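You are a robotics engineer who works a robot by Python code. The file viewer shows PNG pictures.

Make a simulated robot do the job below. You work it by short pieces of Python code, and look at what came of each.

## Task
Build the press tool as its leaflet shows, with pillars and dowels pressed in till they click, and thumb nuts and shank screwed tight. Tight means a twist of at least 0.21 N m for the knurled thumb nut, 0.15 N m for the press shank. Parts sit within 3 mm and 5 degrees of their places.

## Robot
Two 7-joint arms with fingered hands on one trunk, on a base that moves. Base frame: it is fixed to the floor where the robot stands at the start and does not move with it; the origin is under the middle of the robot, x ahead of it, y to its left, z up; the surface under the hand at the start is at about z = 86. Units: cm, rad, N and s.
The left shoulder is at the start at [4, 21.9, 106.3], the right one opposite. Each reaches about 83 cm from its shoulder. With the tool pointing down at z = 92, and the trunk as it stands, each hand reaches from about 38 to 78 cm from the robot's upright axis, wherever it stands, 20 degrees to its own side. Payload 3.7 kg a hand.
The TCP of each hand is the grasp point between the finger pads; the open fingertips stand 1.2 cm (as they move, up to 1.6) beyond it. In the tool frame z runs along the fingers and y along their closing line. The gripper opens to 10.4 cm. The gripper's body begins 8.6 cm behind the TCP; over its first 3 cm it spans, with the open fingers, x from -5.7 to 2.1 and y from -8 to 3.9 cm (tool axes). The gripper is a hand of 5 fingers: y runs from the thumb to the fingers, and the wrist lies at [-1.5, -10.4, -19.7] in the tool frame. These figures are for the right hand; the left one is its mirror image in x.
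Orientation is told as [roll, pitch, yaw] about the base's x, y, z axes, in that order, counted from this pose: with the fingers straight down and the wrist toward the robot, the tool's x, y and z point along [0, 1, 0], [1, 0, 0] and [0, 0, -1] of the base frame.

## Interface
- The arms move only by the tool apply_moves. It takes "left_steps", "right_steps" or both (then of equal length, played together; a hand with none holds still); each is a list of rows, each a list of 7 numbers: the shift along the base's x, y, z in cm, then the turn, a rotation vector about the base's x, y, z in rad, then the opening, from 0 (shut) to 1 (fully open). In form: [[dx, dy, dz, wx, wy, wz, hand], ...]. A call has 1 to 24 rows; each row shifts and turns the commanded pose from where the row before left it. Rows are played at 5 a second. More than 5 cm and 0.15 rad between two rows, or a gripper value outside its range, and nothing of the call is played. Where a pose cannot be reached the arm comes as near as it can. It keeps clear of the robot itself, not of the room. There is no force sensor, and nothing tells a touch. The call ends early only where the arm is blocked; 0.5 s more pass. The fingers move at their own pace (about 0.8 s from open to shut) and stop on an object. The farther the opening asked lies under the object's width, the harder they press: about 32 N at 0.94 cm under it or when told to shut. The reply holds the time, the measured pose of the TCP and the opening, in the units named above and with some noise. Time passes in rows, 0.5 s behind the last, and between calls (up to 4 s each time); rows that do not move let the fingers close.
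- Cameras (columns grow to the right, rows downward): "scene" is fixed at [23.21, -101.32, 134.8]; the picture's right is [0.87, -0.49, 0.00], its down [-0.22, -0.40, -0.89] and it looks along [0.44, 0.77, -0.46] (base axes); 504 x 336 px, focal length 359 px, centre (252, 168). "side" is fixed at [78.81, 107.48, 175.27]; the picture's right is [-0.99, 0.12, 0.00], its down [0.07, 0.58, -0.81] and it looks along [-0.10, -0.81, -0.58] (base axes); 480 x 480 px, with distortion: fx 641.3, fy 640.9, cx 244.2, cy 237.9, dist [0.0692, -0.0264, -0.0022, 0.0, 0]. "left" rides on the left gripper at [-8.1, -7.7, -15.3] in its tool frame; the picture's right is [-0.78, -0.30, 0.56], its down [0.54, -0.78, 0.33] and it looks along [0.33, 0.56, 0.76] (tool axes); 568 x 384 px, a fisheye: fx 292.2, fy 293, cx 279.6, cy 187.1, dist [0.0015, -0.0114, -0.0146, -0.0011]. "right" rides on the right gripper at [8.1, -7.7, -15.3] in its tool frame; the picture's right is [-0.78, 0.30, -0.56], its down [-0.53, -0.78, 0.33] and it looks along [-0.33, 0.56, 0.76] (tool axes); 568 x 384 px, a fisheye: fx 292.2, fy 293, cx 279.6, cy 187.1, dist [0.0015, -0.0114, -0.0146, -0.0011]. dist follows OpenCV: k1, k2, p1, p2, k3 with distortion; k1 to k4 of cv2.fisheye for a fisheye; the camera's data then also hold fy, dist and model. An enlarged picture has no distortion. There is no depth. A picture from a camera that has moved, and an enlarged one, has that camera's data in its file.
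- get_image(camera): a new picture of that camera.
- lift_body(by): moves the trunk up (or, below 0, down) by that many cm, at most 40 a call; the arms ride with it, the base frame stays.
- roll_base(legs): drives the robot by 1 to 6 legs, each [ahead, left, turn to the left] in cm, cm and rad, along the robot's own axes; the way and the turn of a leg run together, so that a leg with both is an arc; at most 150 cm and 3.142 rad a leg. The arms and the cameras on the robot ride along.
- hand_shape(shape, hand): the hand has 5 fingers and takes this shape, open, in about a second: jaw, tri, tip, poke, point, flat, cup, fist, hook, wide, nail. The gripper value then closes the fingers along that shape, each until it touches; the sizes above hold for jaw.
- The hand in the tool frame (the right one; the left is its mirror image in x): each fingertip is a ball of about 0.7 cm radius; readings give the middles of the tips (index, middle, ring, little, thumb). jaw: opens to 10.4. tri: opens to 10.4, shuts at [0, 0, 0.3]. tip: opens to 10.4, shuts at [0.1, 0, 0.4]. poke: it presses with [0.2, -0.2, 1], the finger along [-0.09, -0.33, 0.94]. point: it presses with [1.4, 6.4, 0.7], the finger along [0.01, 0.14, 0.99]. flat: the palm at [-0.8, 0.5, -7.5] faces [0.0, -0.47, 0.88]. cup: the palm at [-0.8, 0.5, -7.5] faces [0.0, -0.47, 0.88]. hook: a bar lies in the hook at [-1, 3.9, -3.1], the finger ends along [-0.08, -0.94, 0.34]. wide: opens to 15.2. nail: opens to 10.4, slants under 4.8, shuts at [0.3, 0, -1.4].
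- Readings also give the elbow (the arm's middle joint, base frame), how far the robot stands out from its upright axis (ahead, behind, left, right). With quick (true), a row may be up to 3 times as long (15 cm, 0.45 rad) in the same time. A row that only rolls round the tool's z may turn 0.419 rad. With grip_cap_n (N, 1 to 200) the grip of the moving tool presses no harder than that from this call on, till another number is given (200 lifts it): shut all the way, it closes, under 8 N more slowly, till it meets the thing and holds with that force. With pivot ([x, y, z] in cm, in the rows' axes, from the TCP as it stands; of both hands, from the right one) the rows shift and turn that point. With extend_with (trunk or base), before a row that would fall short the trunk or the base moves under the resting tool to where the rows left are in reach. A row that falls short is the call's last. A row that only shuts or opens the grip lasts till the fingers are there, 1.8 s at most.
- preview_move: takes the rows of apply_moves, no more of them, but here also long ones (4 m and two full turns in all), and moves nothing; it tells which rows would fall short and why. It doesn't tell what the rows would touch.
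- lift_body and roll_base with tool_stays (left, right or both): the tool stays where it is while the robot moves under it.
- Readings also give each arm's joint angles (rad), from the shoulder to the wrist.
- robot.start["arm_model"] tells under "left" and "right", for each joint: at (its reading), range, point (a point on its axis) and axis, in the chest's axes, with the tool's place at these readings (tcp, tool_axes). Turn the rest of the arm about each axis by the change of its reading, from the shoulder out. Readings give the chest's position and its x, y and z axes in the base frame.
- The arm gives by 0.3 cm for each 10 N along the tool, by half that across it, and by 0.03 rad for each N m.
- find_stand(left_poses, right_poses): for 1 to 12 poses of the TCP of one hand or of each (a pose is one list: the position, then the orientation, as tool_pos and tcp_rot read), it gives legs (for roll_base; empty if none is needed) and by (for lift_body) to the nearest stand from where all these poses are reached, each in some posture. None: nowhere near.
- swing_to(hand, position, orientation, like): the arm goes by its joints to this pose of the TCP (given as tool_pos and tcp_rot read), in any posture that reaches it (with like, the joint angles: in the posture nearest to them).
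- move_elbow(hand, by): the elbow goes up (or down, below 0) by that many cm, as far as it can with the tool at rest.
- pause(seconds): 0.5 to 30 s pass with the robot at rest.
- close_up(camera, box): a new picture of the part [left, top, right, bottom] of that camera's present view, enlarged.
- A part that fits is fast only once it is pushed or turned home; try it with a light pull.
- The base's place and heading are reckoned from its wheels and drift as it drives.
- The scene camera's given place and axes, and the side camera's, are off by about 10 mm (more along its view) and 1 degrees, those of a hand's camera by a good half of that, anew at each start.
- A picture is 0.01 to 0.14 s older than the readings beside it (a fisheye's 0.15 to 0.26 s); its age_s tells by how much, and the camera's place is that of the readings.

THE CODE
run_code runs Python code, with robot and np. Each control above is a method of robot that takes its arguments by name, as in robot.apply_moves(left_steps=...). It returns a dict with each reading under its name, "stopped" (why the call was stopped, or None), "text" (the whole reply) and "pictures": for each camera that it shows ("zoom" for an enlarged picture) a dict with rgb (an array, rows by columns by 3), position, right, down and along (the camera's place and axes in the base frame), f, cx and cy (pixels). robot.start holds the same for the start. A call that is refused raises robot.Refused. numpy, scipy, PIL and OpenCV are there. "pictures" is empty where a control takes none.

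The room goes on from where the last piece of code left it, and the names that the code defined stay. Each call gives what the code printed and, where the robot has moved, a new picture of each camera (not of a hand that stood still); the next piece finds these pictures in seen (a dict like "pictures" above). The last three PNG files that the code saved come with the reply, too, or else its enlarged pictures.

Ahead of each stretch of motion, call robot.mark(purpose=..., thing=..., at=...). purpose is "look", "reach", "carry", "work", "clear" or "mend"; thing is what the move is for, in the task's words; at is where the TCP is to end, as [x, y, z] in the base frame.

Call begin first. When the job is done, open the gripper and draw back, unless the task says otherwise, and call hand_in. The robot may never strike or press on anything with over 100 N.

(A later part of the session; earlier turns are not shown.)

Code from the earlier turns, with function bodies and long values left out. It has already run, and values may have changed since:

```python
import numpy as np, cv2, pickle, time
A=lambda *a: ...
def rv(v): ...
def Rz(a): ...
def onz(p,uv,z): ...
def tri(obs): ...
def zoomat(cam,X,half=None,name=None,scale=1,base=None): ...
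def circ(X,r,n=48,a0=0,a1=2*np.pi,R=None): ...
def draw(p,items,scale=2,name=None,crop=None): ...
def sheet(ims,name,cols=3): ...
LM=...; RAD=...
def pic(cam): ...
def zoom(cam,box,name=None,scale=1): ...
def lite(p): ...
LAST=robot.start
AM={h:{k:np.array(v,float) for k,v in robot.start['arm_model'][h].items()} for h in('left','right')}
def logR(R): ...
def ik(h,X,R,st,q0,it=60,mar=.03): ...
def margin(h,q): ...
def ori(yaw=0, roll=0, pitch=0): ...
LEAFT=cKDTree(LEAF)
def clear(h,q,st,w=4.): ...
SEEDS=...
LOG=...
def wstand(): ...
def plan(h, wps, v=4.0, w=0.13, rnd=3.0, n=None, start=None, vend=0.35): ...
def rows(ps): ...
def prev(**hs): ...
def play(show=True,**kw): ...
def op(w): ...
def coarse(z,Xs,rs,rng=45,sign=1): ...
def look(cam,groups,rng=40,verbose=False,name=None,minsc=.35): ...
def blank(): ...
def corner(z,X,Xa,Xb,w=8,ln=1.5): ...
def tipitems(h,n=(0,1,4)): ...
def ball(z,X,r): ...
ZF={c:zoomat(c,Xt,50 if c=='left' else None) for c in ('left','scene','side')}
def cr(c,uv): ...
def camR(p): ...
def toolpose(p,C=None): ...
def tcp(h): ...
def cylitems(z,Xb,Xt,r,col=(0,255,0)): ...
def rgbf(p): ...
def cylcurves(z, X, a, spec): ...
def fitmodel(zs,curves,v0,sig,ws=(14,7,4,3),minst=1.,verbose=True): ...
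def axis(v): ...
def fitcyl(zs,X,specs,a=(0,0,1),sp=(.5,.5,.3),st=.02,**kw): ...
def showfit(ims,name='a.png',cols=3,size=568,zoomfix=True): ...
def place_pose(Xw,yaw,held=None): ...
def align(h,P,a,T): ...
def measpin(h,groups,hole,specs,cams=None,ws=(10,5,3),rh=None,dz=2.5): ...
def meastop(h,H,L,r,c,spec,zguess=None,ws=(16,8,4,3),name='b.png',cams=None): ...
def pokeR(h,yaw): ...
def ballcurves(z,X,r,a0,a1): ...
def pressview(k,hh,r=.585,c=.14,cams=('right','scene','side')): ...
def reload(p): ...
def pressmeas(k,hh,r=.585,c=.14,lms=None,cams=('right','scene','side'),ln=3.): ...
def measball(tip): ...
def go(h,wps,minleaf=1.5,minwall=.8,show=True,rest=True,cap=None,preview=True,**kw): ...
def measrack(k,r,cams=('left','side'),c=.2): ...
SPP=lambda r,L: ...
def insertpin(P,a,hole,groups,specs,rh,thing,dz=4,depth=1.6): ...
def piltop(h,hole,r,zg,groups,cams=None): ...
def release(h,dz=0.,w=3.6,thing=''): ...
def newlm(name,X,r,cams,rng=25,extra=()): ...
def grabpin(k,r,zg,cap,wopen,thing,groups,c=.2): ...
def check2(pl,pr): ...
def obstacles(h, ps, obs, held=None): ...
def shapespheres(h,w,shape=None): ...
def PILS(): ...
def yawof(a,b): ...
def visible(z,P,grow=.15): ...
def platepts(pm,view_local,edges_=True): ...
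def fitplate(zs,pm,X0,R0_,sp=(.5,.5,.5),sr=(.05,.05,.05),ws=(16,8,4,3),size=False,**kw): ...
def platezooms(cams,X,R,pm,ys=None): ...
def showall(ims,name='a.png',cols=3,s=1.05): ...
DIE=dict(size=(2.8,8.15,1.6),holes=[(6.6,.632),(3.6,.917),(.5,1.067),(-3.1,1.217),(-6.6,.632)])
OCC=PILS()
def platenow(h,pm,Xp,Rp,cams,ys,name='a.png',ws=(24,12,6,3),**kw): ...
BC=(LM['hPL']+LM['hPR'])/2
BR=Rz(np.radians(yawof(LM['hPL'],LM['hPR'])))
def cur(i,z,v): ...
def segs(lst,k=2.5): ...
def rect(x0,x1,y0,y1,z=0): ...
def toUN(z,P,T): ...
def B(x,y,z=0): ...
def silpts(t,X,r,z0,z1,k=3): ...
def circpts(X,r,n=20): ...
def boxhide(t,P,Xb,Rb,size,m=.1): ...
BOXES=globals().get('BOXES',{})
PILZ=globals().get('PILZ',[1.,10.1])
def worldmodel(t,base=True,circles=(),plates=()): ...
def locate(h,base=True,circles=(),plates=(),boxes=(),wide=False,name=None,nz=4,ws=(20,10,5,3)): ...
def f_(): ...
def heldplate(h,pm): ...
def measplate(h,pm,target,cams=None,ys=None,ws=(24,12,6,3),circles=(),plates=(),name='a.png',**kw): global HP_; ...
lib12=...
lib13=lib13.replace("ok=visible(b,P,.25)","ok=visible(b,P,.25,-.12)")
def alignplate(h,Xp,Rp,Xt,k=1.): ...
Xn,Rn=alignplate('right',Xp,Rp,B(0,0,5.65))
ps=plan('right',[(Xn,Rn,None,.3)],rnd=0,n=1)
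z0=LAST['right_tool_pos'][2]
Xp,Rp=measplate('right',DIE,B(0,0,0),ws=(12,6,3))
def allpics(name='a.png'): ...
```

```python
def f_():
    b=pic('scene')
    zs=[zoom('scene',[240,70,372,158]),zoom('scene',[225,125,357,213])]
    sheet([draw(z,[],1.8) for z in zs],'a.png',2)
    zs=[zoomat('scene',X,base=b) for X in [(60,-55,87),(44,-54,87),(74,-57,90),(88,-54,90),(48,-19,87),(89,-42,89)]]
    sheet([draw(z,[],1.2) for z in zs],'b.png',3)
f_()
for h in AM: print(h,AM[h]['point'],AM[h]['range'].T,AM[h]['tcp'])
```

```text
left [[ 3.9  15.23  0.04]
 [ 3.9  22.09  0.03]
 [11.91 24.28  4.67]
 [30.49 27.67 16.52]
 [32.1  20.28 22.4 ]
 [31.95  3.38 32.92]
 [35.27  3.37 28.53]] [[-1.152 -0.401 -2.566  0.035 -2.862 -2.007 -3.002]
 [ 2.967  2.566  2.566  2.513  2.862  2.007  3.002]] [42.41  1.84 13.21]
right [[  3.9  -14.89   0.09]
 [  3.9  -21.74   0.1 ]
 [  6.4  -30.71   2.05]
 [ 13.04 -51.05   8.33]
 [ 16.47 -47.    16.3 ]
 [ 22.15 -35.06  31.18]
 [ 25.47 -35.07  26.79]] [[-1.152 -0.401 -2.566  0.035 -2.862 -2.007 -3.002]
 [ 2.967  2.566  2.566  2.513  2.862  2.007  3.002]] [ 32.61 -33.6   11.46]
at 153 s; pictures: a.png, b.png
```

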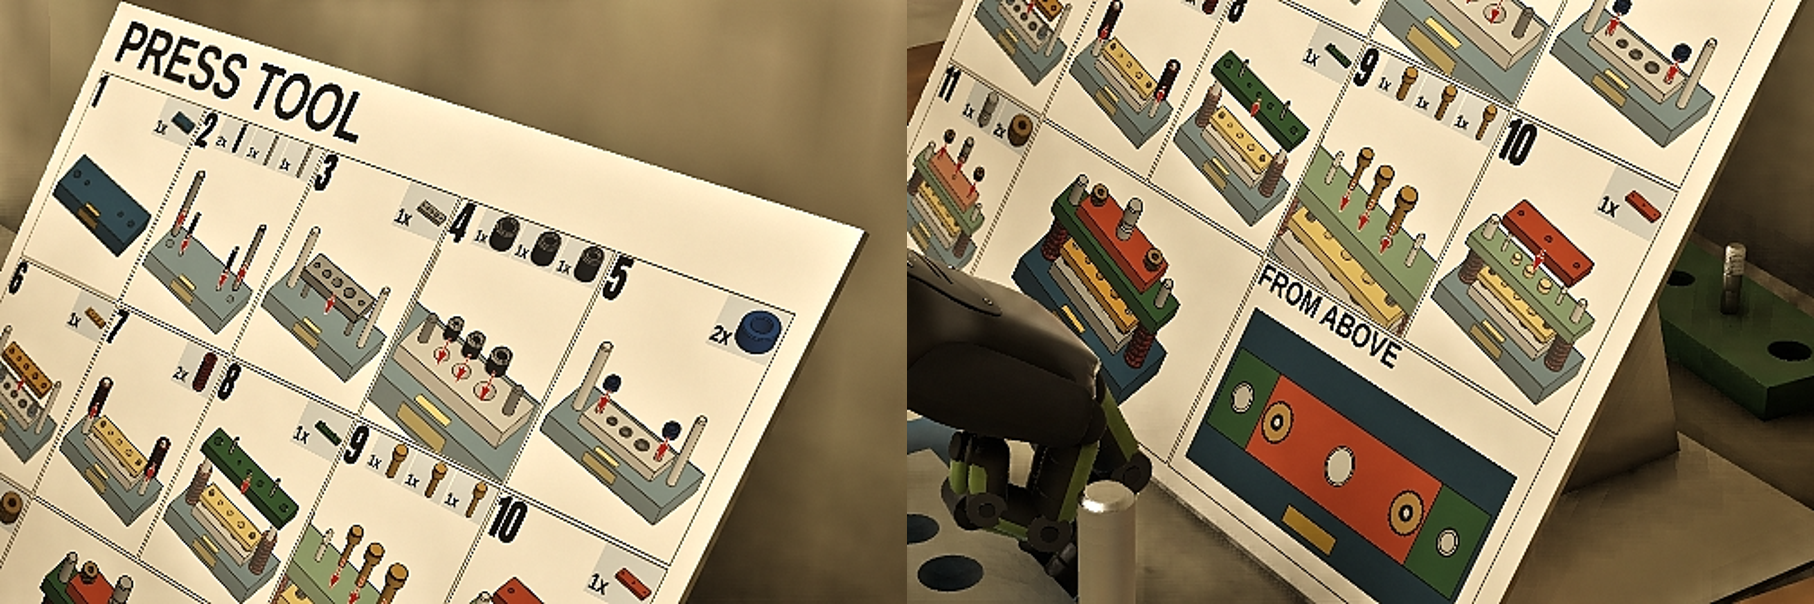

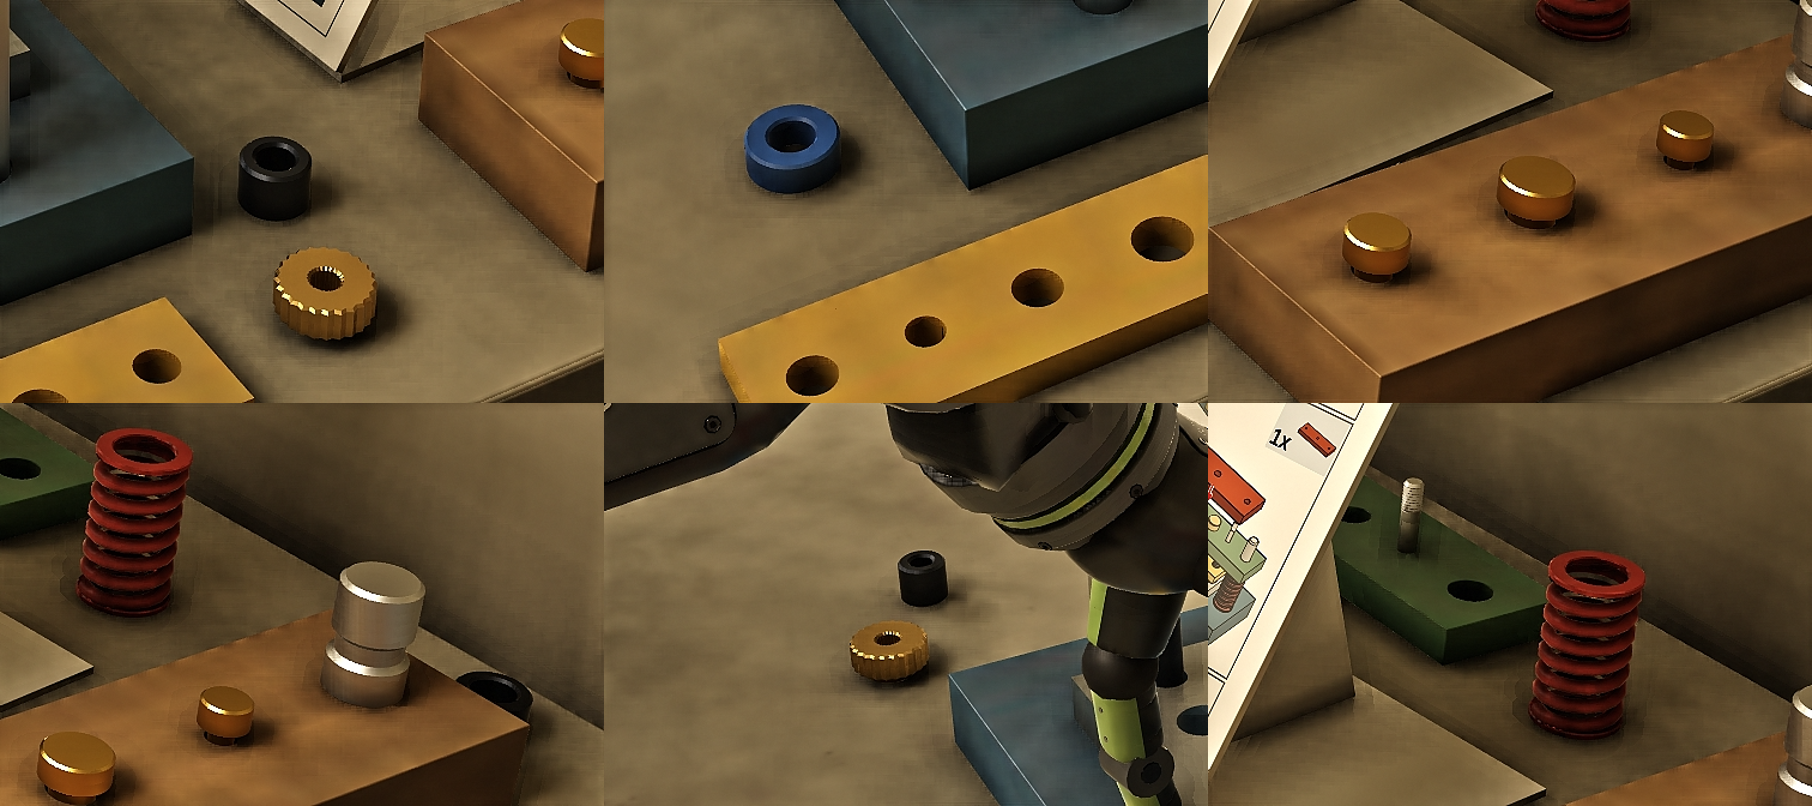

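```python
PART=globals().get('PART',{})
def ringspec(h,r,ri,c=.1,hole=True,bot=True):
    s=[('sil',c+.05,h-c-.05,r),('top',h,r,c,70)]
    if bot: s.append(('bot',0,r,c,60))
    if hole: s.append(('all',h,ri))
    return s
def fitring(zs,X,h,r,ri,c=.1,z0=86.,size=True,ws=(24,12,6,3),sp=1.,**kw):
    def cur(i,z,v):
        U,N=[],[]
        hh,rr,rri=(v[2:5] if size else (h,r,ri))
        sp_=ringspec(h,rr,rri,c,**kw); sp_=[(s[0],s[1]*hh/h,s[2]*hh/h,s[3]) if False else s for s in sp_]
        a=A(0,0,hh/h) 
        return cylc2(z,A(v[0],v[1],z0),hh/h,sp_)
    v,ims=fitmodel(zs,cur,[X[0],X[1]]+([h,r,ri] if size else []),[sp,sp]+([.2,.15,.15] if size else []),ws=ws); return v,ims
def cylc2(z,X,k,spec):
    out=[]
    for s in spec:
        if s[0]=='sil':
            n0=max(int(abs(s[2]-s[1])*10),6); U,N=cylcurves(z,X+A(0,0,s[1]*(k-1)),A(0,0,1.),[s]); out.append((U,N))
        else: out.append(cylcurves(z,X+A(0,0,s[1]*(k-1)),A(0,0,1.),[s]))
    return np.vstack([o[0] for o in out]),np.vstack([o[1] for o in out])
def f_():
    b=pic('scene'); allims=[]
    for nm,X,uv,h,r,ri,c in [('bushM',(60,-55,87),(275/1.2,156/1.2),1.6,1.03,.62,.1),('nutR',(60,-55,87),(326/1.2,277/1.2),1.3,1.4,.45,.15),('spR',(44,-54,87),((792-604)/1.2,134/1.2),1.0,1.15,.63,.1),('bushS',(48,-19,87),((922-604)/1.2,(561-403)/1.2),1.6,.88,.47,.1),('nutL',(48,-19,87),((888-604)/1.2,(637-403)/1.2),1.3,1.4,.45,.15)]:
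        z=zoomat('scene',X,base=b); P=onz(z,uv,86+h); z=zoomat('scene',P,base=b)
        v,ims=fitring([z],P,h,r,ri,c,ws=(8,4,3)); print(nm,P,v); PART[nm]=v; allims+=ims
    showfit(allims,cols=3,size=500)
f_()
```

```text
fit [ 59.985 -53.656   1.62    1.034   0.671] ['scene 106/109']
bushM [ 59.989 -53.604  87.6  ] [ 59.985 -53.656   1.62    1.034   0.671]
fit [ 58.269 -58.426   1.381   1.399   0.496] ['scene 95/103']
nutR [ 58.364 -58.302  87.3  ] [ 58.269 -58.426   1.381   1.399   0.496]
fit [ 42.441 -50.137   1.029   1.297   0.705] ['scene 81/99']
spR [ 42.473 -50.094  87.   ] [ 42.441 -50.137   1.029   1.297   0.705]
fit [ 49.341 -17.105   1.611   0.888   0.516] ['scene 108/109']
bushS [ 49.343 -17.147  87.6  ] [ 49.341 -17.105   1.611   0.888   0.516]
fit [ 46.351 -21.797   1.358   1.403   0.413] ['scene 102/103']
nutL [ 46.433 -21.507  87.3  ] [ 46.351 -21.797   1.358   1.403   0.413]
at 153 s; pictures: a.png
```

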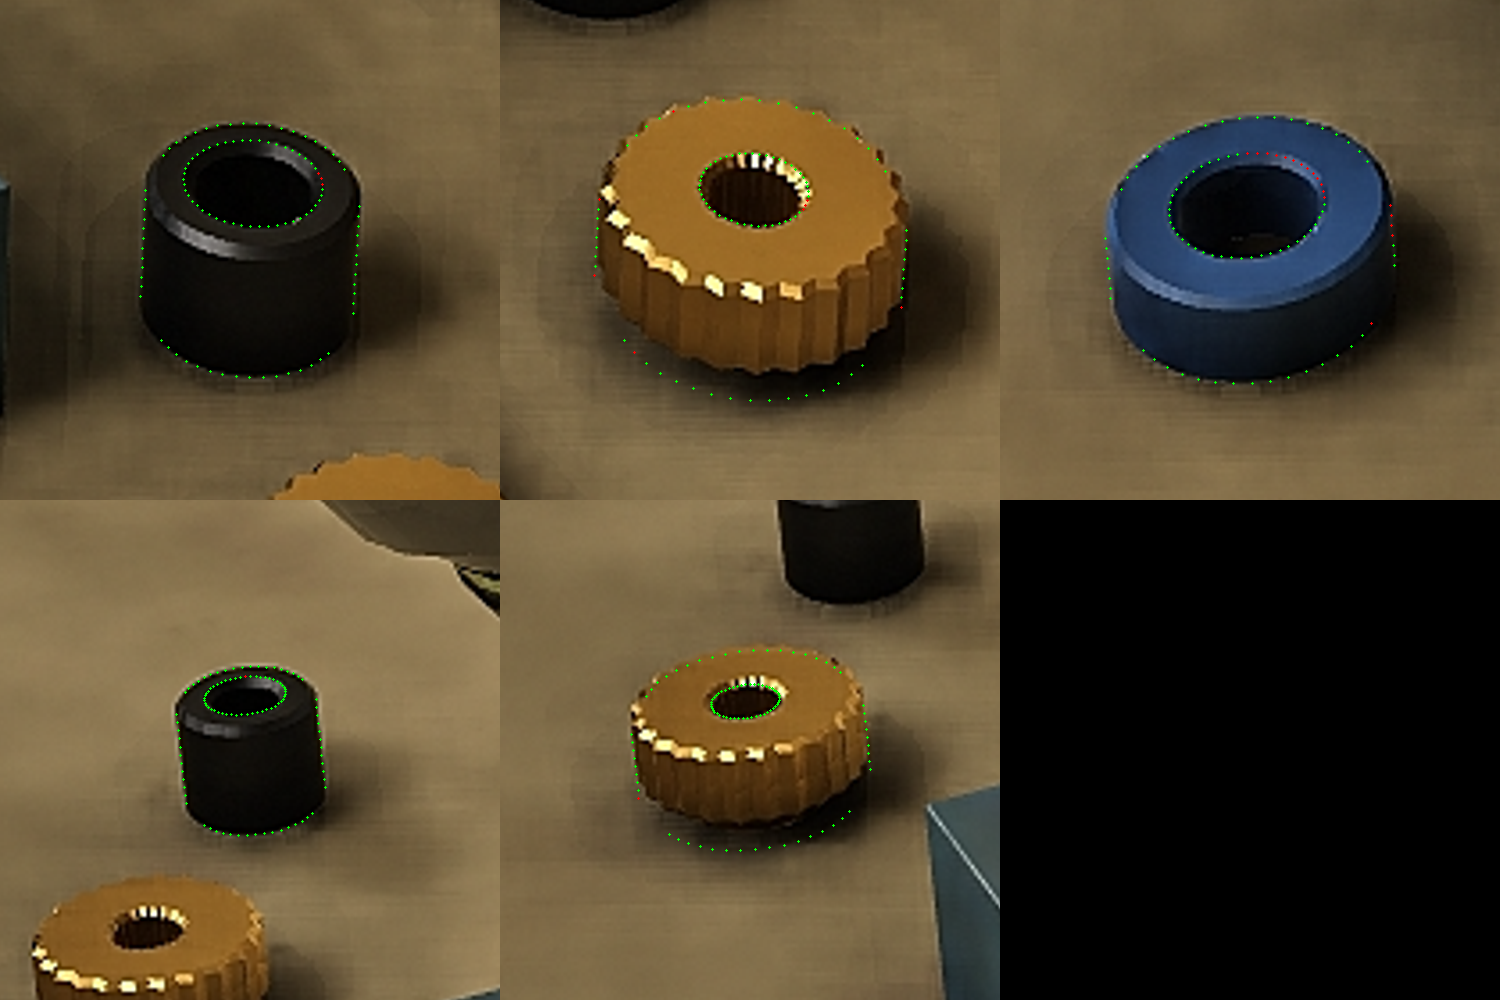

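```python
def f_():
    global ZF
    b=pic('side'); bs=pic('scene')
    ZF=[zoomat('side',(89,-55,89),base=b),zoomat('scene',(89,-57,89),base=bs),zoomat('side',(90,-13,88),base=b),zoomat('side',(66.6,-2.6,87),base=b)]
    sheet([draw(z,[],1.8) for z in ZF],'a.png',2)
f_()
```

```text
at 153 s; pictures: a.png
```

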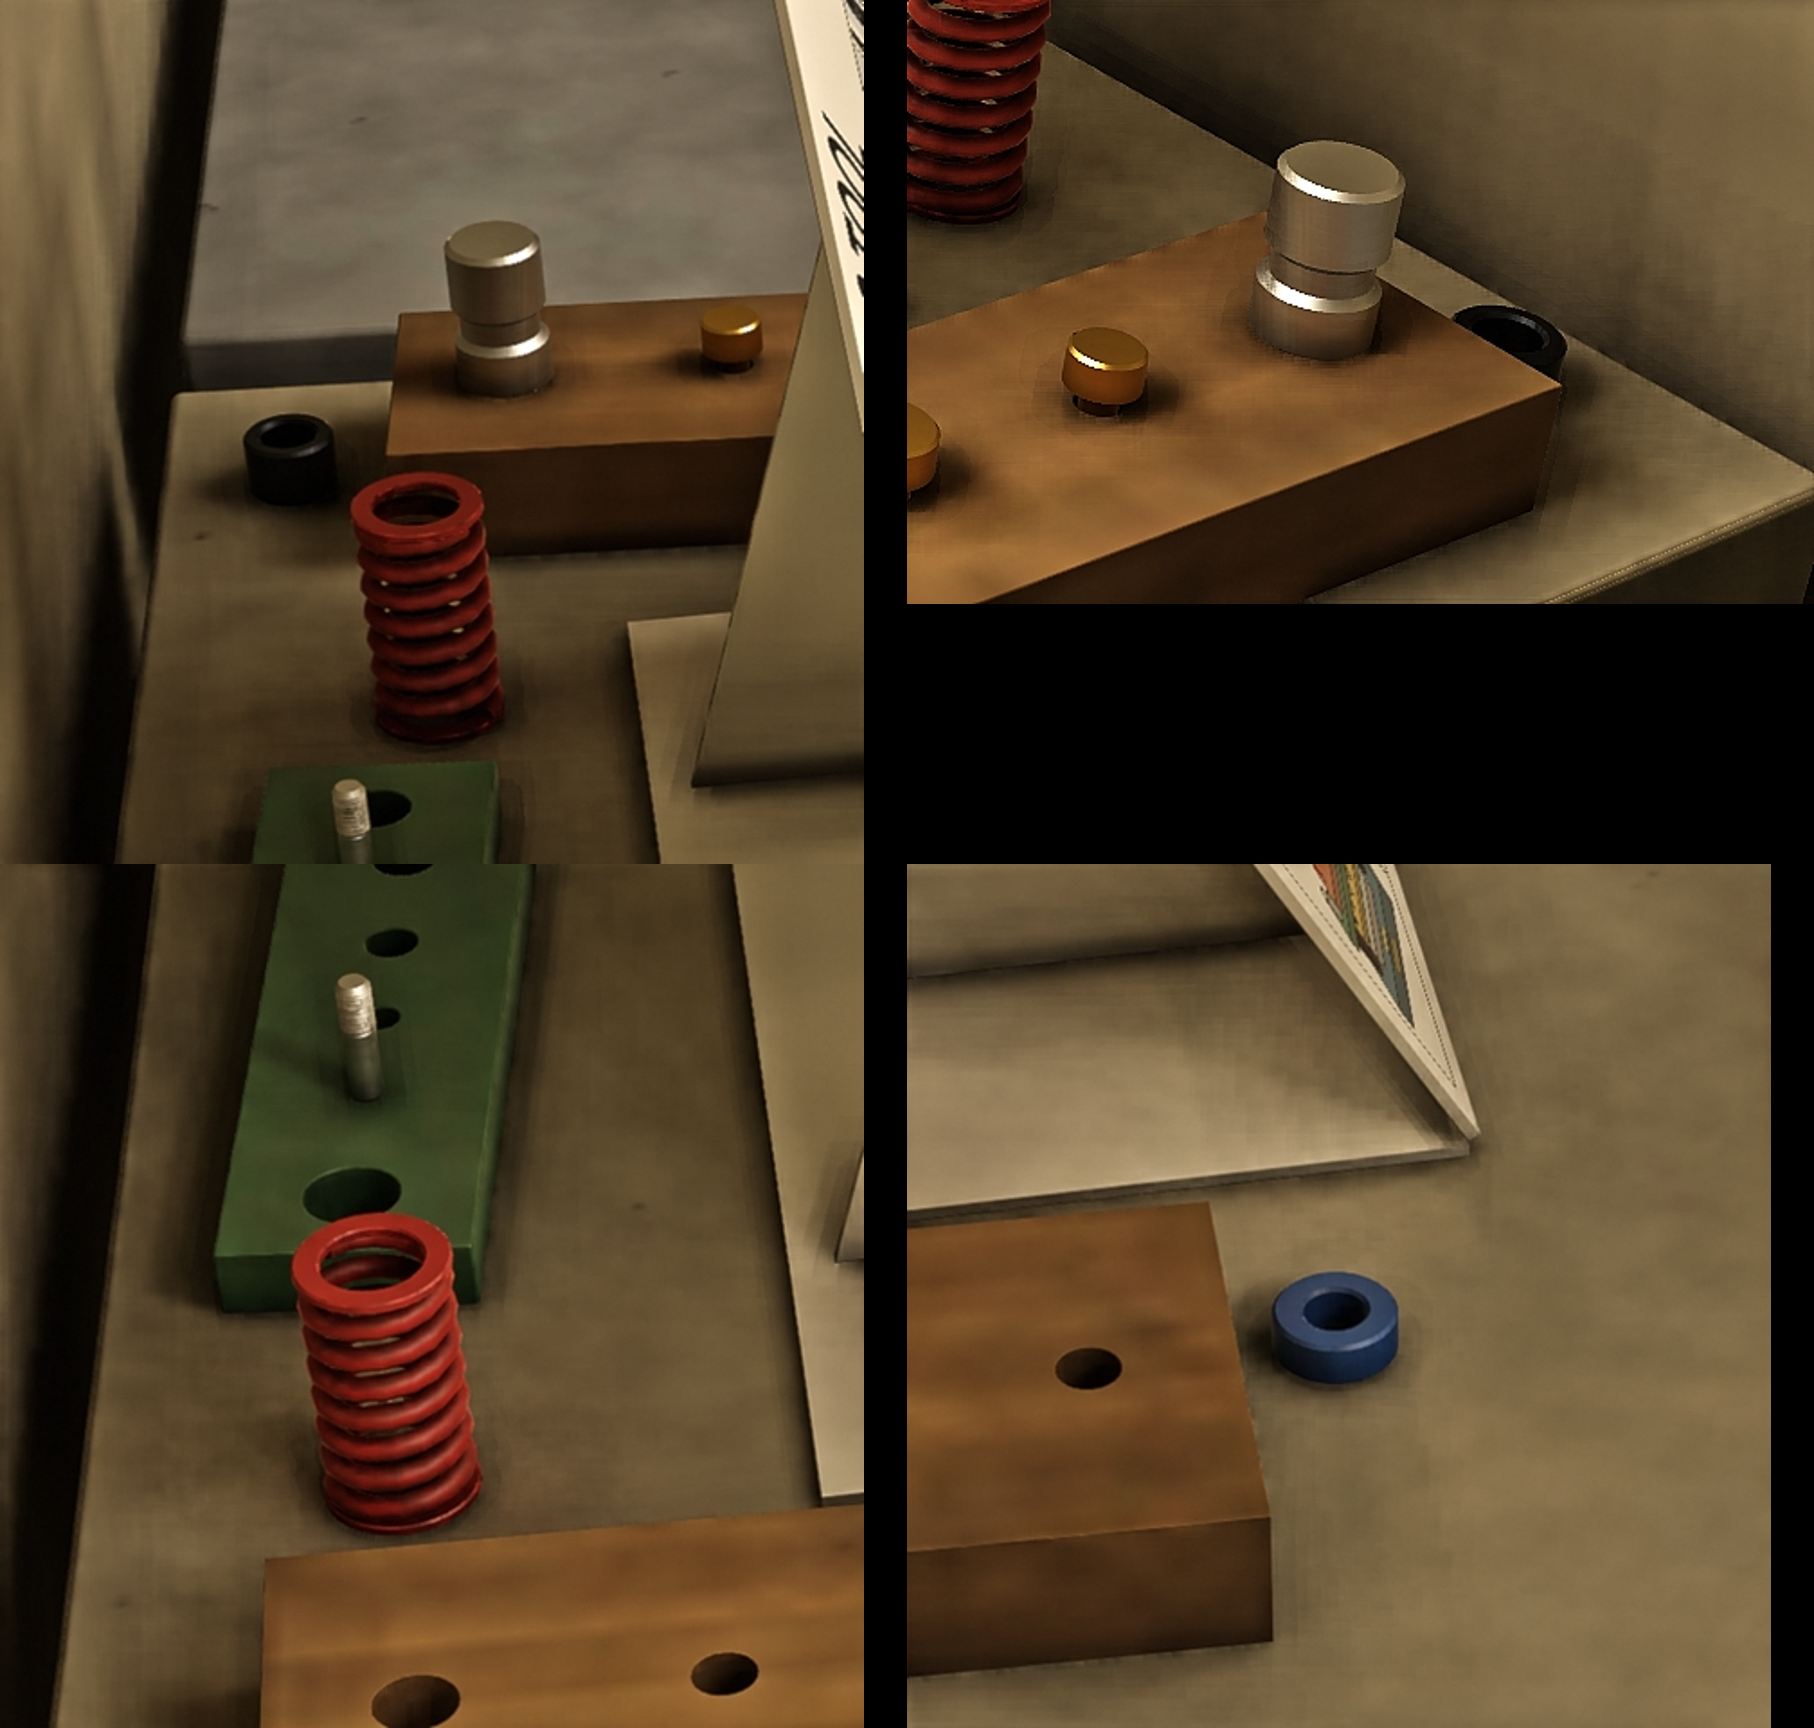

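```python
def f_():
    s=1.8; z0,z1,z2,z3=ZF
    T=lambda a,b:tri([(z0,A(a)/s),(z1,(A(b)-A(907,0))/s)])
    print('shank top',T((492,242),(1340,169)))
    print('punchS top',T((731,319),(1108,345)))
    print('bushL top',T((289,431),(1509,331)))
    print('blk far right corner',T((399,314),(1561,385)), 'far left',onz(z0,A(386,456)/s,89.2),onz(z1,(A(1268,212)-A(907,0))/s,89.2))
    print('bench corner',T((175,396),(1813,480)))
    v,ims=fitring([z0],onz(z0,A(289,431)/s,87.6),1.6,1.185,.82,ws=(8,4,3)); PART['bushL']=v; al=ims
    v,ims=fitring([z3],onz(z3,(A(1336,1310)-A(907,864))/s,87.),1.,1.3,.7,ws=(8,4,3)); PART['spL']=v; al+=ims
    zs=zoomat('scene',(88.8,-45.8,89)); 
    print('springR top',onz(z0,A(417,502)/s,92.),'L',onz(z2,(A(372,1256)-A(0,864))/s,92.))
    print('rack',onz(z3,(A(1210,1203)-A(907,864))/s,89.18),onz(z3,(A(1270,1518)-A(907,864))/s,89.18),onz(z2,(A(265,1558)-A(0,864))/s,89.18))
    print('stand base',onz(z3,(A(1468,1150)-A(907,864))/s,86.3),onz(z2,(A(822,1497)-A(0,864))/s,86.3),onz(z0,A(628,622)/s,86.3),onz(z0,A(693,785)/s,86.3),onz(z2,(A(836,1260)-A(0,864))/s,86.3))
    b=pic('scene'); z=zoomat('scene',(74,-57,90),base=b); f=lambda u,h:onz(z,(A(u)-A(1208,0))/1.2,h)
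    print('blk near right',f((1380,376),89.2),'near left',f((1208,229),89.2)); z=zoomat('scene',(60,-55,87),base=b); print('near left',onz(z,A(426,37)/1.2,89.2),onz(z,A(419,120)/1.2,86.),onz(z,A(588,270)/1.2,86.))
    def cur(i,z,v): return cylcurves(z,A(v[0],v[1],86),A(0,0,1.),[('far',v[2],v[3],80),('far',v[2],v[4],70),('near',v[2],v[4],70),('near',0,v[3],50)])
    v,ims=fitmodel([z0,zs],cur,[*onz(z0,A(417,502)/s,92.)[:2],6,1.62,1.15],[1,1,1,.2,.2],ws=(14,8,4,3)); PART['sprR']=v; al+=ims
    v,ims=fitmodel([z2],cur,[*onz(z2,(A(372,1256)-A(0,864))/s,86+v[2])[:2],*v[2:]],[1,1,.02,.2,.2],ws=(14,8,4,3)); PART['sprL']=v; al+=ims
    showfit(al,cols=3,size=500)
f_()
```

```text
shank top (array([ 86.856, -57.476,  93.149]), [0.021, 0.021])
punchS top (array([ 80.874, -57.223,  90.6  ]), [0.008, 0.008])
bushL top (array([ 92.751, -58.236,  87.654]), [0.018, 0.018])
blk far right corner (array([ 89.707, -61.553,  89.169]), [0.026, 0.026]) far left [ 90.008 -53.608  89.2  ] [ 89.958 -53.733  89.2  ]
bench corner (array([ 96.061, -63.762,  85.948]), [0.12, 0.12])
fit [ 92.802 -58.173   1.657   1.164   1.048] ['side 92/109']
fit [66.666 -2.087  0.951  1.345  0.666] ['side 91/99']
springR top [ 88.886 -45.877  92.   ] L [90.781 -9.165 92.   ]
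rack [69.097 -3.155 89.18 ] [69.044  6.837 89.18 ] [93.133 -3.028 89.18 ]
stand base [63.108 -7.913 86.3  ] [82.053 -7.156 86.3  ] [ 84.109 -49.167  86.3  ] [ 82.675 -40.836  86.3  ] [ 81.44  -15.552  86.3  ]
blk near right [ 65.717 -60.6    89.2  ] near left [ 65.967 -52.755  89.2  ]
near left [ 65.921 -52.87   89.2  ] [ 66.042 -52.724  86.   ] [ 65.855 -60.54   86.   ]
fit [ 88.875 -45.794   5.974   1.636   1.075] ['side 73/73', 'scene 73/73']
fit [90.783 -9.094  5.953  1.642  1.071] ['side 71/73']
at 153 s; pictures: a.png
```

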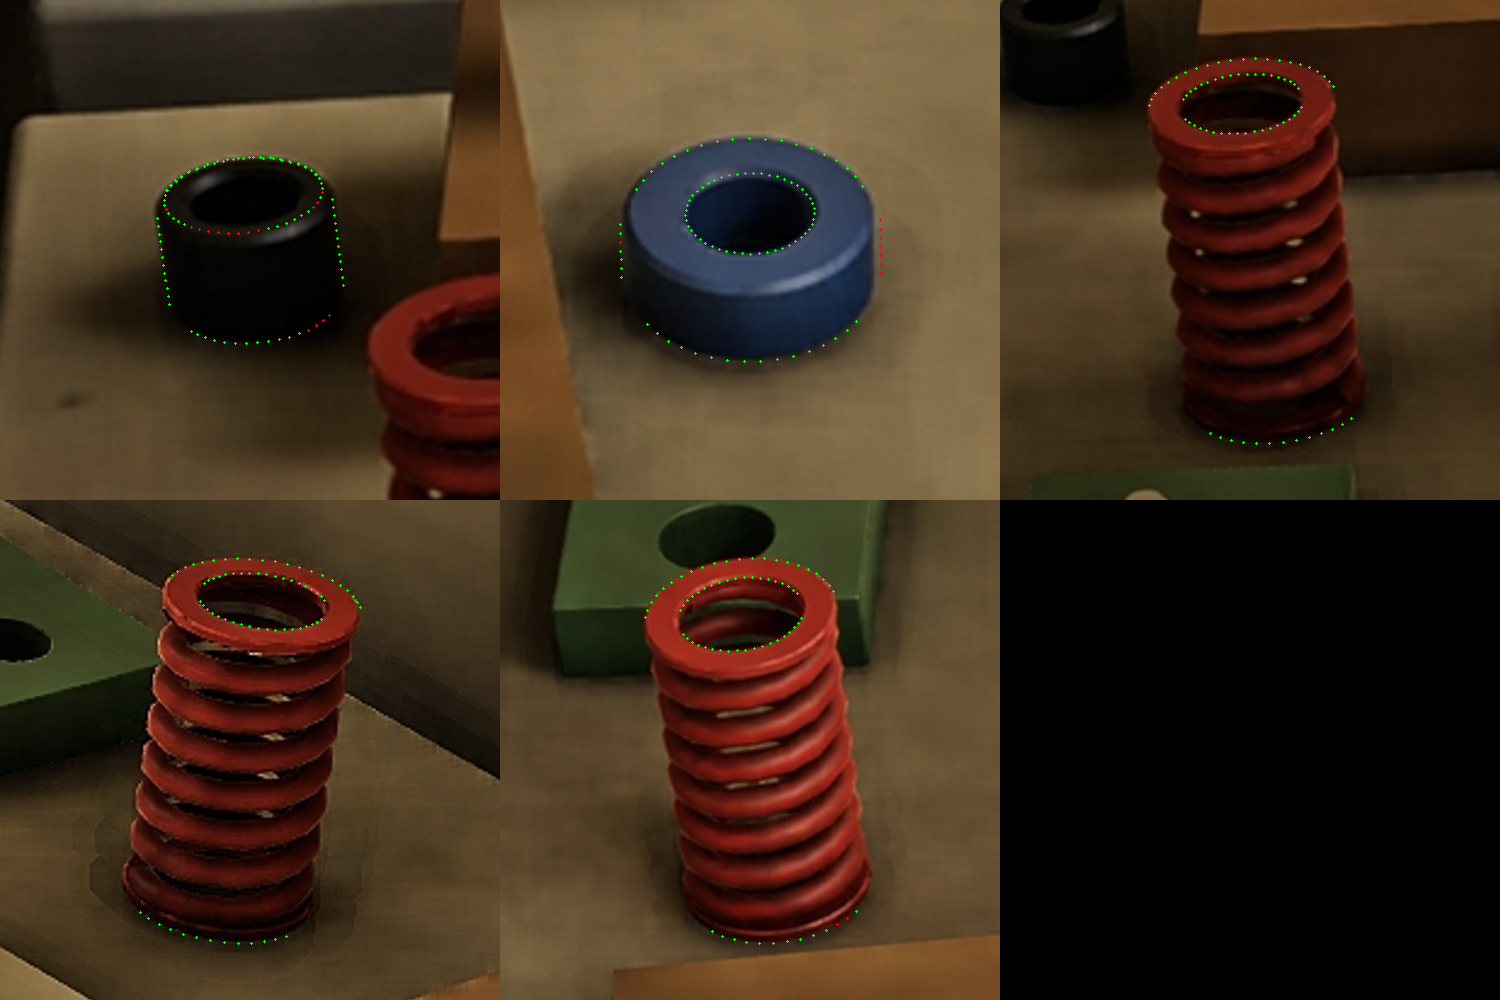

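```python
src='''
PART['bushL']=A(92.78,-58.22,1.6,1.185,.82)
def wbox(c,size,yaw): return ('box',A(c),Rz(np.radians(yaw)),A(size))   # c: top centre, size: hx,hy,thickness
def wcyl(x,y,top,r): return ('cyl',A(x,y,top),r)
WORLD=globals().get('WORLD') or dict(blockB=wbox((77.85,-57.13,89.2),(12,4,3.2),-2.1),rack=wbox((81.08,1.9,89.18),(12.03,5,3.2),.45),base=wbox(BC,(5.5,13,2.8),-1.19),die=wbox(B(0,0,1.6),(2.8,8.2,1.6),-1.19),
  PL=wcyl(*B(0,10.5,10.5),1.),PR=wcyl(*B(0,-10.5,10.5),.8),DL=wcyl(*B(0,6.6,4),.6),DR=wcyl(*B(0,-6.6,4),.6),shank=wcyl(86.86,-57.48,93.15,1.35),
  punchS=wcyl(80.87,-57.22,90.6,.75),punchL=wcyl(74.87,-57.0,90.6,1.05),punchM=wcyl(68.88,-56.8,90.6,.9),sprR=wcyl(88.88,-45.79,92,1.64),sprL=wcyl(90.78,-9.09,92,1.64),
  nutR=wcyl(58.27,-58.43,87.4,1.4),nutL=wcyl(46.35,-21.8,87.4,1.4),spR=wcyl(42.44,-50.14,87,1.3),spL=wcyl(66.67,-2.09,87,1.3),bushS=wcyl(49.34,-17.1,87.6,.885),bushM=wcyl(59.99,-53.66,87.6,1.035),bushL=wcyl(92.78,-58.22,87.6,1.185),
  yellow=wbox((46.07,-58.46,87),(2.2,8.2,1),88.4),green=wbox((91.08,-28.19,87.58),(2.8,12.5,1.6),-4.22),studL=wcyl(91.56,-21.6,90.5,.4),studR=wcyl(90.59,-34.77,90.5,.4),red=wbox((52.34,32.45,87.36),(2.75,8.2,1.36),-1.47),
  foot=wbox((73.6,-28.6,86.3),(9.5,21,.3),2.8))
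def sdist(o,P):
    if o[0]=='box':
        q=(P-o[1])@o[2]; d=np.stack([np.abs(q[:,0])-o[3][0],np.abs(q[:,1])-o[3][1],np.abs(q[:,2]+o[3][2]/2)-o[3][2]/2],1)
    else: d=np.stack([np.hypot(P[:,0]-o[1][0],P[:,1]-o[1][1])-o[2],P[:,2]-o[1][2]],1)
    return np.linalg.norm(np.maximum(d,0),axis=1)+np.minimum(d.max(1),0)
_SC={}
def SS(h,w,shape):
    k=(h,round(w,1),shape)
    if k not in _SC: _SC[k]=shapespheres(h,k[1],shape)
    return _SC[k]
def gaps(h,X,R,w,skip=(),held=None,shape=None,hand=True):
    S=SS(h,w,shape or LAST[h+'_shape'])
    if held is not None: S=np.vstack([S,held]) if hand else held
    P=S[:,:3]@R.T+X; r=S[:,3]; g={n:(sdist(o,P)-r).min() for n,o in WORLD.items() if n not in skip and np.linalg.norm(o[1]-X)<45}
    g['wall']=(99.35+.026*P[:,1]-P[:,0]-r).min(); g['leaf']=(LEAFT.query(P)[0]-r).min()
    if 'bench' not in skip: g['bench']=(P[:,2]-r-86).min()
    return g
def pathgaps(h,ps,skip=(),held=None,lim=2.5,shape=None,hand=True):
    out={}
    for i in range(len(ps)):
        for t in ((0,.33,.67) if i<len(ps)-1 else (0,)):
            a=ps[i]; b=ps[min(i+1,len(ps)-1)]
            for n,d in gaps(h,a[0]+t*(b[0]-a[0]),rv(t*logR(b[1]@a[1].T))@a[1],(a[2]+t*(b[2]-a[2]))*10.3,skip,held,shape,hand).items():
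                if d<lim and (n not in out or d<out[n][0]): out[n]=(round(float(d),2),round(i+t,1))
    print('gaps',h,dict(sorted(out.items(),key=lambda a:a[1][0]))); return out
def low(g,n=4): return {k:round(float(v),2) for k,v in sorted(g.items(),key=lambda a:a[1])[:n]}
'''
open('lib14.py','w').write(src); exec(src)
def f_():
    out=[]
    for yaw in range(40,121,10):
        for roll in(0,-10,-15,-20,-25):
            for pitch in(-10,0,10):
                R=ori(yaw,roll,pitch); X=A(92.78,-58.22,87.25)-R@A(0,0,.37); g=gaps('right',X,R,3.2,skip=('bushL','bench'),shape='tri'); out.append((min(g.values()),yaw,roll,pitch,low(g,3)))
    for o in sorted(out,key=lambda a:-a[0])[:25]: print(o[1:])
    print(ori(90,15)@A(0,0,-1))
f_()
```

```text
(80, -20, 0, {'blockB': 0.75, 'wall': 1.1, 'shank': 1.77})
(80, -15, -10, {'blockB': 0.73, 'wall': 0.74, 'shank': 1.7})
(90, -15, -10, {'blockB': 0.73, 'wall': 0.93, 'shank': 1.21})
(80, -15, 0, {'wall': 0.59, 'blockB': 1.01, 'shank': 2.23})
(80, -20, 10, {'blockB': 0.54, 'wall': 0.95, 'shank': 2.07})
(70, -20, 10, {'wall': 0.5, 'blockB': 0.54, 'shank': 1.46})
(80, -25, 0, {'blockB': 0.48, 'shank': 1.37, 'wall': 1.64})
(90, -10, 10, {'wall': 0.48, 'blockB': 0.58, 'shank': 2.64})
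(90, -20, -10, {'blockB': 0.48, 'shank': 0.73, 'wall': 1.44})
(90, -10, 0, {'wall': 0.46, 'blockB': 0.7, 'shank': 2.13})
(90, -15, 0, {'blockB': 0.45, 'wall': 0.95, 'shank': 1.57})
(80, -20, -10, {'blockB': 0.45, 'shank': 1.16, 'wall': 1.26})
(80, -15, 10, {'wall': 0.44, 'blockB': 0.89, 'shank': 2.57})
(90, -10, -10, {'wall': 0.43, 'blockB': 0.92, 'shank': 1.73})
(70, -25, 10, {'blockB': 0.38, 'shank': 0.93, 'wall': 1.0})
(70, -20, 0, {'blockB': 0.36, 'wall': 0.82, 'shank': 1.86})
(100, -15, -10, {'blockB': 0.35, 'shank': 0.78, 'wall': 1.21})
(70, -15, 0, {'wall': 0.33, 'blockB': 0.54, 'shank': 2.35})
(90, -15, 10, {'blockB': 0.32, 'wall': 0.98, 'shank': 2.14})
(80, -10, -10, {'wall': 0.25, 'blockB': 1.01, 'shank': 2.19})
(100, -10, 0, {'blockB': 0.22, 'wall': 0.66, 'shank': 1.48})
(90, -20, 0, {'blockB': 0.22, 'shank': 1.02, 'wall': 1.47})
(80, -25, 10, {'blockB': 0.2, 'wall': 1.48, 'shank': 1.6})
(90, -25, -10, {'shank': 0.19, 'blockB': 0.23, 'wall': 1.98})
(70, -10, -10, {'wall': 0.18, 'blockB': 0.32, 'shank': 2.65})
[ 0.259 -0.     0.966]
at 153 s; pictures: none, as the robot has not moved
```

```python
def score(h,X,Rs,st,w=3.,ns=4):
    b=(-9,None)
    for k,R in Rs:
        for s in SEEDS[:ns]:
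            q,e=ik(h,A(X),R,st,s,it=25)
            if e<.1:
                c=clear(h,q,st,w); sc=min(margin(h,q).min()*10,c['leaf'],c['chest'],c['wall']+1.5)
                if sc>b[0]: b=(sc,k)
                if sc>2.5: return b
    return b
def oris(*l): return [(a,ori(*a) if isinstance(a,tuple) else ori(a)) for a in l]
TASKS=dict(bushL=('right',(92.78,-58.22,87.4),oris((85,-12,0))),insL=('right',B(0,-3.1,3),oris((20,-12,0),(40,-12,0),(0,-12,0))),
 spR=('right',(42.44,-50.14,87),oris(20,50,80,0)),yel=('right',(46.07,-58.46,87),oris(88,-92)),yelP=('right',B(0,0,5),oris(-1)),
 sprR=('right',(88.88,-45.79,91.5),oris((70,0,0),(90,0,0),(50,0,0),(70,0,-15))),pM=('right',(68.9,-56.8,90.5),oris(60,30,90)),pil=('right',B(0,-10.5,17),oris(20,50)),
 spL=('left',(66.67,-2.09,87),oris(-90,-70)),spLp=('left',B(0,-6.6,5),oris(-20,-40,0)),sprL=('left',(90.78,-9.09,91.5),oris(-60,-80,-40)),green=('left',(91.3,-25,87.5),oris((-25,25,6),(-4,30,10))),red=('left',(52.3,32.4,87.3),oris(-1.5)))
def scan(sts,names):
    for st in sts:
        s=A(st[0],st[1],st[2],np.radians(st[3])); print(st,' '.join('%s %.1f'%(n,score(*TASKS[n],s)[0]) for n in names))
t0=time.time()
scan([(x,y,z,hd) for x,y,hd in[(25,-28,0),(28,-22,-15),(30,-20,-30),(22,-35,0),(22,-45,15),(30,-12,-30),(26,-28,-15)] for z in(122,114)],list(TASKS))
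print(time.time()-t0)
```

```text
(25, -28, 122, 0) bushL -9.0 insL -9.0 spR -9.0 yel 2.9 yelP -9.0 sprR 2.7 pM 3.0 pil -9.0 spL 1.5 spLp 2.4 sprL 2.5 green -4.5 red 4.9
(25, -28, 114, 0) bushL -9.0 insL -9.0 spR -9.0 yel 1.7 yelP -9.0 sprR 2.7 pM 3.0 pil -9.0 spL 1.5 spLp 2.0 sprL 2.5 green -4.7 red 5.3
(28, -22, 122, -15) bushL -9.0 insL -9.0 spR 1.8 yel 5.0 yelP -9.0 sprR -1.1 pM 3.0 pil 1.1 spL 1.5 spLp 2.2 sprL 3.5 green -4.5 red 4.3
(28, -22, 114, -15) bushL -9.0 insL -9.0 spR 0.5 yel 4.0 yelP -9.0 sprR -1.1 pM 3.0 pil 1.9 spL 1.5 spLp 1.9 sprL 3.5 green -4.7 red 3.9
(30, -20, 122, -30) bushL -9.0 insL 0.3 spR 3.4 yel 3.5 yelP -9.0 sprR -9.0 pM 3.0 pil 2.9 spL 1.6 spLp 2.1 sprL 3.5 green -4.8 red 1.2
(30, -20, 114, -30) bushL -9.0 insL -9.0 spR 2.2 yel 4.1 yelP -9.0 sprR -9.0 pM 3.0 pil 2.9 spL 1.2 spLp 1.7 sprL 3.5 green -3.0 red 3.4
(22, -35, 122, 0) bushL -9.0 insL 0.5 spR -9.0 yel 2.3 yelP -9.0 sprR 2.3 pM 3.0 pil -9.0 spL 1.5 spLp 2.5 sprL 0.9 green -3.8 red 2.9
(22, -35, 114, 0) bushL -9.0 insL -9.0 spR -9.0 yel 1.0 yelP -9.0 sprR 2.7 pM 3.0 pil -9.0 spL 1.6 spLp 2.6 sprL 1.4 green -4.5 red 4.4
(22, -45, 122, 15) bushL 1.7 insL 1.1 spR -9.0 yel -9.0 yelP 0.9 sprR 3.5 pM 3.0 pil -9.0 spL 1.5 spLp 2.6 sprL -9.0 green -9.0 red -9.0
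(22, -45, 114, 15) bushL 1.7 insL 1.0 spR -9.0 yel -9.0 yelP 0.8 sprR 3.5 pM 3.0 pil -9.0 spL 1.6 spLp 2.5 sprL -9.0 green -4.4 red -9.0
(30, -12, 122, -30) bushL -9.0 insL 1.6 spR 4.1 yel 3.9 yelP -9.0 sprR -9.0 pM 3.0 pil 2.9 spL 1.2 spLp 1.5 sprL 3.5 green -4.9 red 0.4
(30, -12, 114, -30) bushL -9.0 insL 0.9 spR 3.0 yel 2.7 yelP -9.0 sprR -9.0 pM 3.0 pil 3.7 spL 0.8 spLp 1.4 sprL 3.5 green -3.1 red 2.6
(26, -28, 122, -15) bushL -9.0 insL -9.0 spR 1.1 yel 4.0 yelP -9.0 sprR -1.1 pM 3.0 pil 0.6 spL 1.5 spLp 3.1 sprL 3.5 green -4.4 red 5.4
(26, -28, 114, -15) bushL -9.0 insL -9.0 spR -9.0 yel 2.9 yelP -9.0 sprR -1.1 pM 3.0 pil 1.4 spL 1.5 spLp 2.8 sprL 3.5 green -4.6 red 3.9
19.39202332496643
at 153 s; pictures: none, as the robot has not moved
```

```python
print(robot.start['text'][:1500])
print([ (l['t'],l['stands out']) for l in LOG[::12]])
def f_():
    ims=[]
    s=wstand()
    for c,box in(('scene',[0,150,279,336]),('side',[300,130,480,400])):
        z=zoom(c,box); it=[('loop',circ((s[0],s[1],zz),30),(0,255,0)) for zz in(0,25)]+[('line',A([(35,y,0),(35,y,83)]),(255,0,0)) for y in(-58,-68)]
        ims.append(draw(z,it,1.8))
    p=robot.start['pictures']['scene']; ims.append(draw(p,[],1.8)); p=robot.start['pictures']['side']; ims.append(draw(p,[],1.8))
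    sheet(ims,'a.png',2)
f_()
```

```text
t: 0.0
left_tool_pos: [42.76, 1.53, 119.39]
left_tcp_rot: [-0.001, 0.002, 0.001]
left_grip_width: 10.37
left_shape: jaw
left_fingertips: [[-0.61, 5.77, 0.31], [1.11, 5.94, 0.38], [2.88, 5.89, 0.03], [4.32, 5.63, -1.9], [0.0, -5.94, 0.17]]
left_joint angles: [2.096, 0.232, -1.093, 1.515, 1.415, -2.011, 1.222]
left_elbow: [30.54, 27.53, 122.84]
right_tool_pos: [32.91, -34.01, 117.52]
right_tcp_rot: [0.002, 0.003, 0.0]
right_grip_width: 10.36
right_shape: jaw
right_fingertips: [[0.65, 5.82, 0.29], [-1.12, 5.87, 0.38], [-2.82, 5.88, 0.02], [-4.29, 5.64, -1.96], [0.11, -5.89, 0.2]]
right_joint angles: [2.227, 1.232, -1.11, 1.915, 1.744, -2.011, 0.723]
right_elbow: [13.05, -51.05, 114.54]
trunk travel left (down, up): [-30.0, 17.1]
robot x, y, heading: [-0.12, 0.24, -0.003]
stands out: [50.2, 39.9, 34.5, 58.6]
chest position: [0.02, -0.09, 106.23]
chest axes: [[1.0, 0.0, -0.0009], [0.0, 1.0, 0.0016], [0.0009, -0.0016, 1.0]]
[(0.9, [50.3, 39.9, 34.5, 58.6]), (26.7, [52.1, 29.8, 41.7, 58.6]), (42.2, [48.7, 29.7, 66.8, 58.4]), (63.2, [60.7, 29.9, 59.1, 49.2]), (76.6, [51.4, 29.9, 59.1, 45.3]), (92.4, [51.3, 29.6, 45.5, 60.2]), (108.1, [51.6, 29.9, 64.3, 59.9]), (124.5, [64.5, 29.5, 28.3, 60.3]), (148.8, [58.2, 29.7, 57.4, 43.1])]
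at 153 s; pictures: a.png
```

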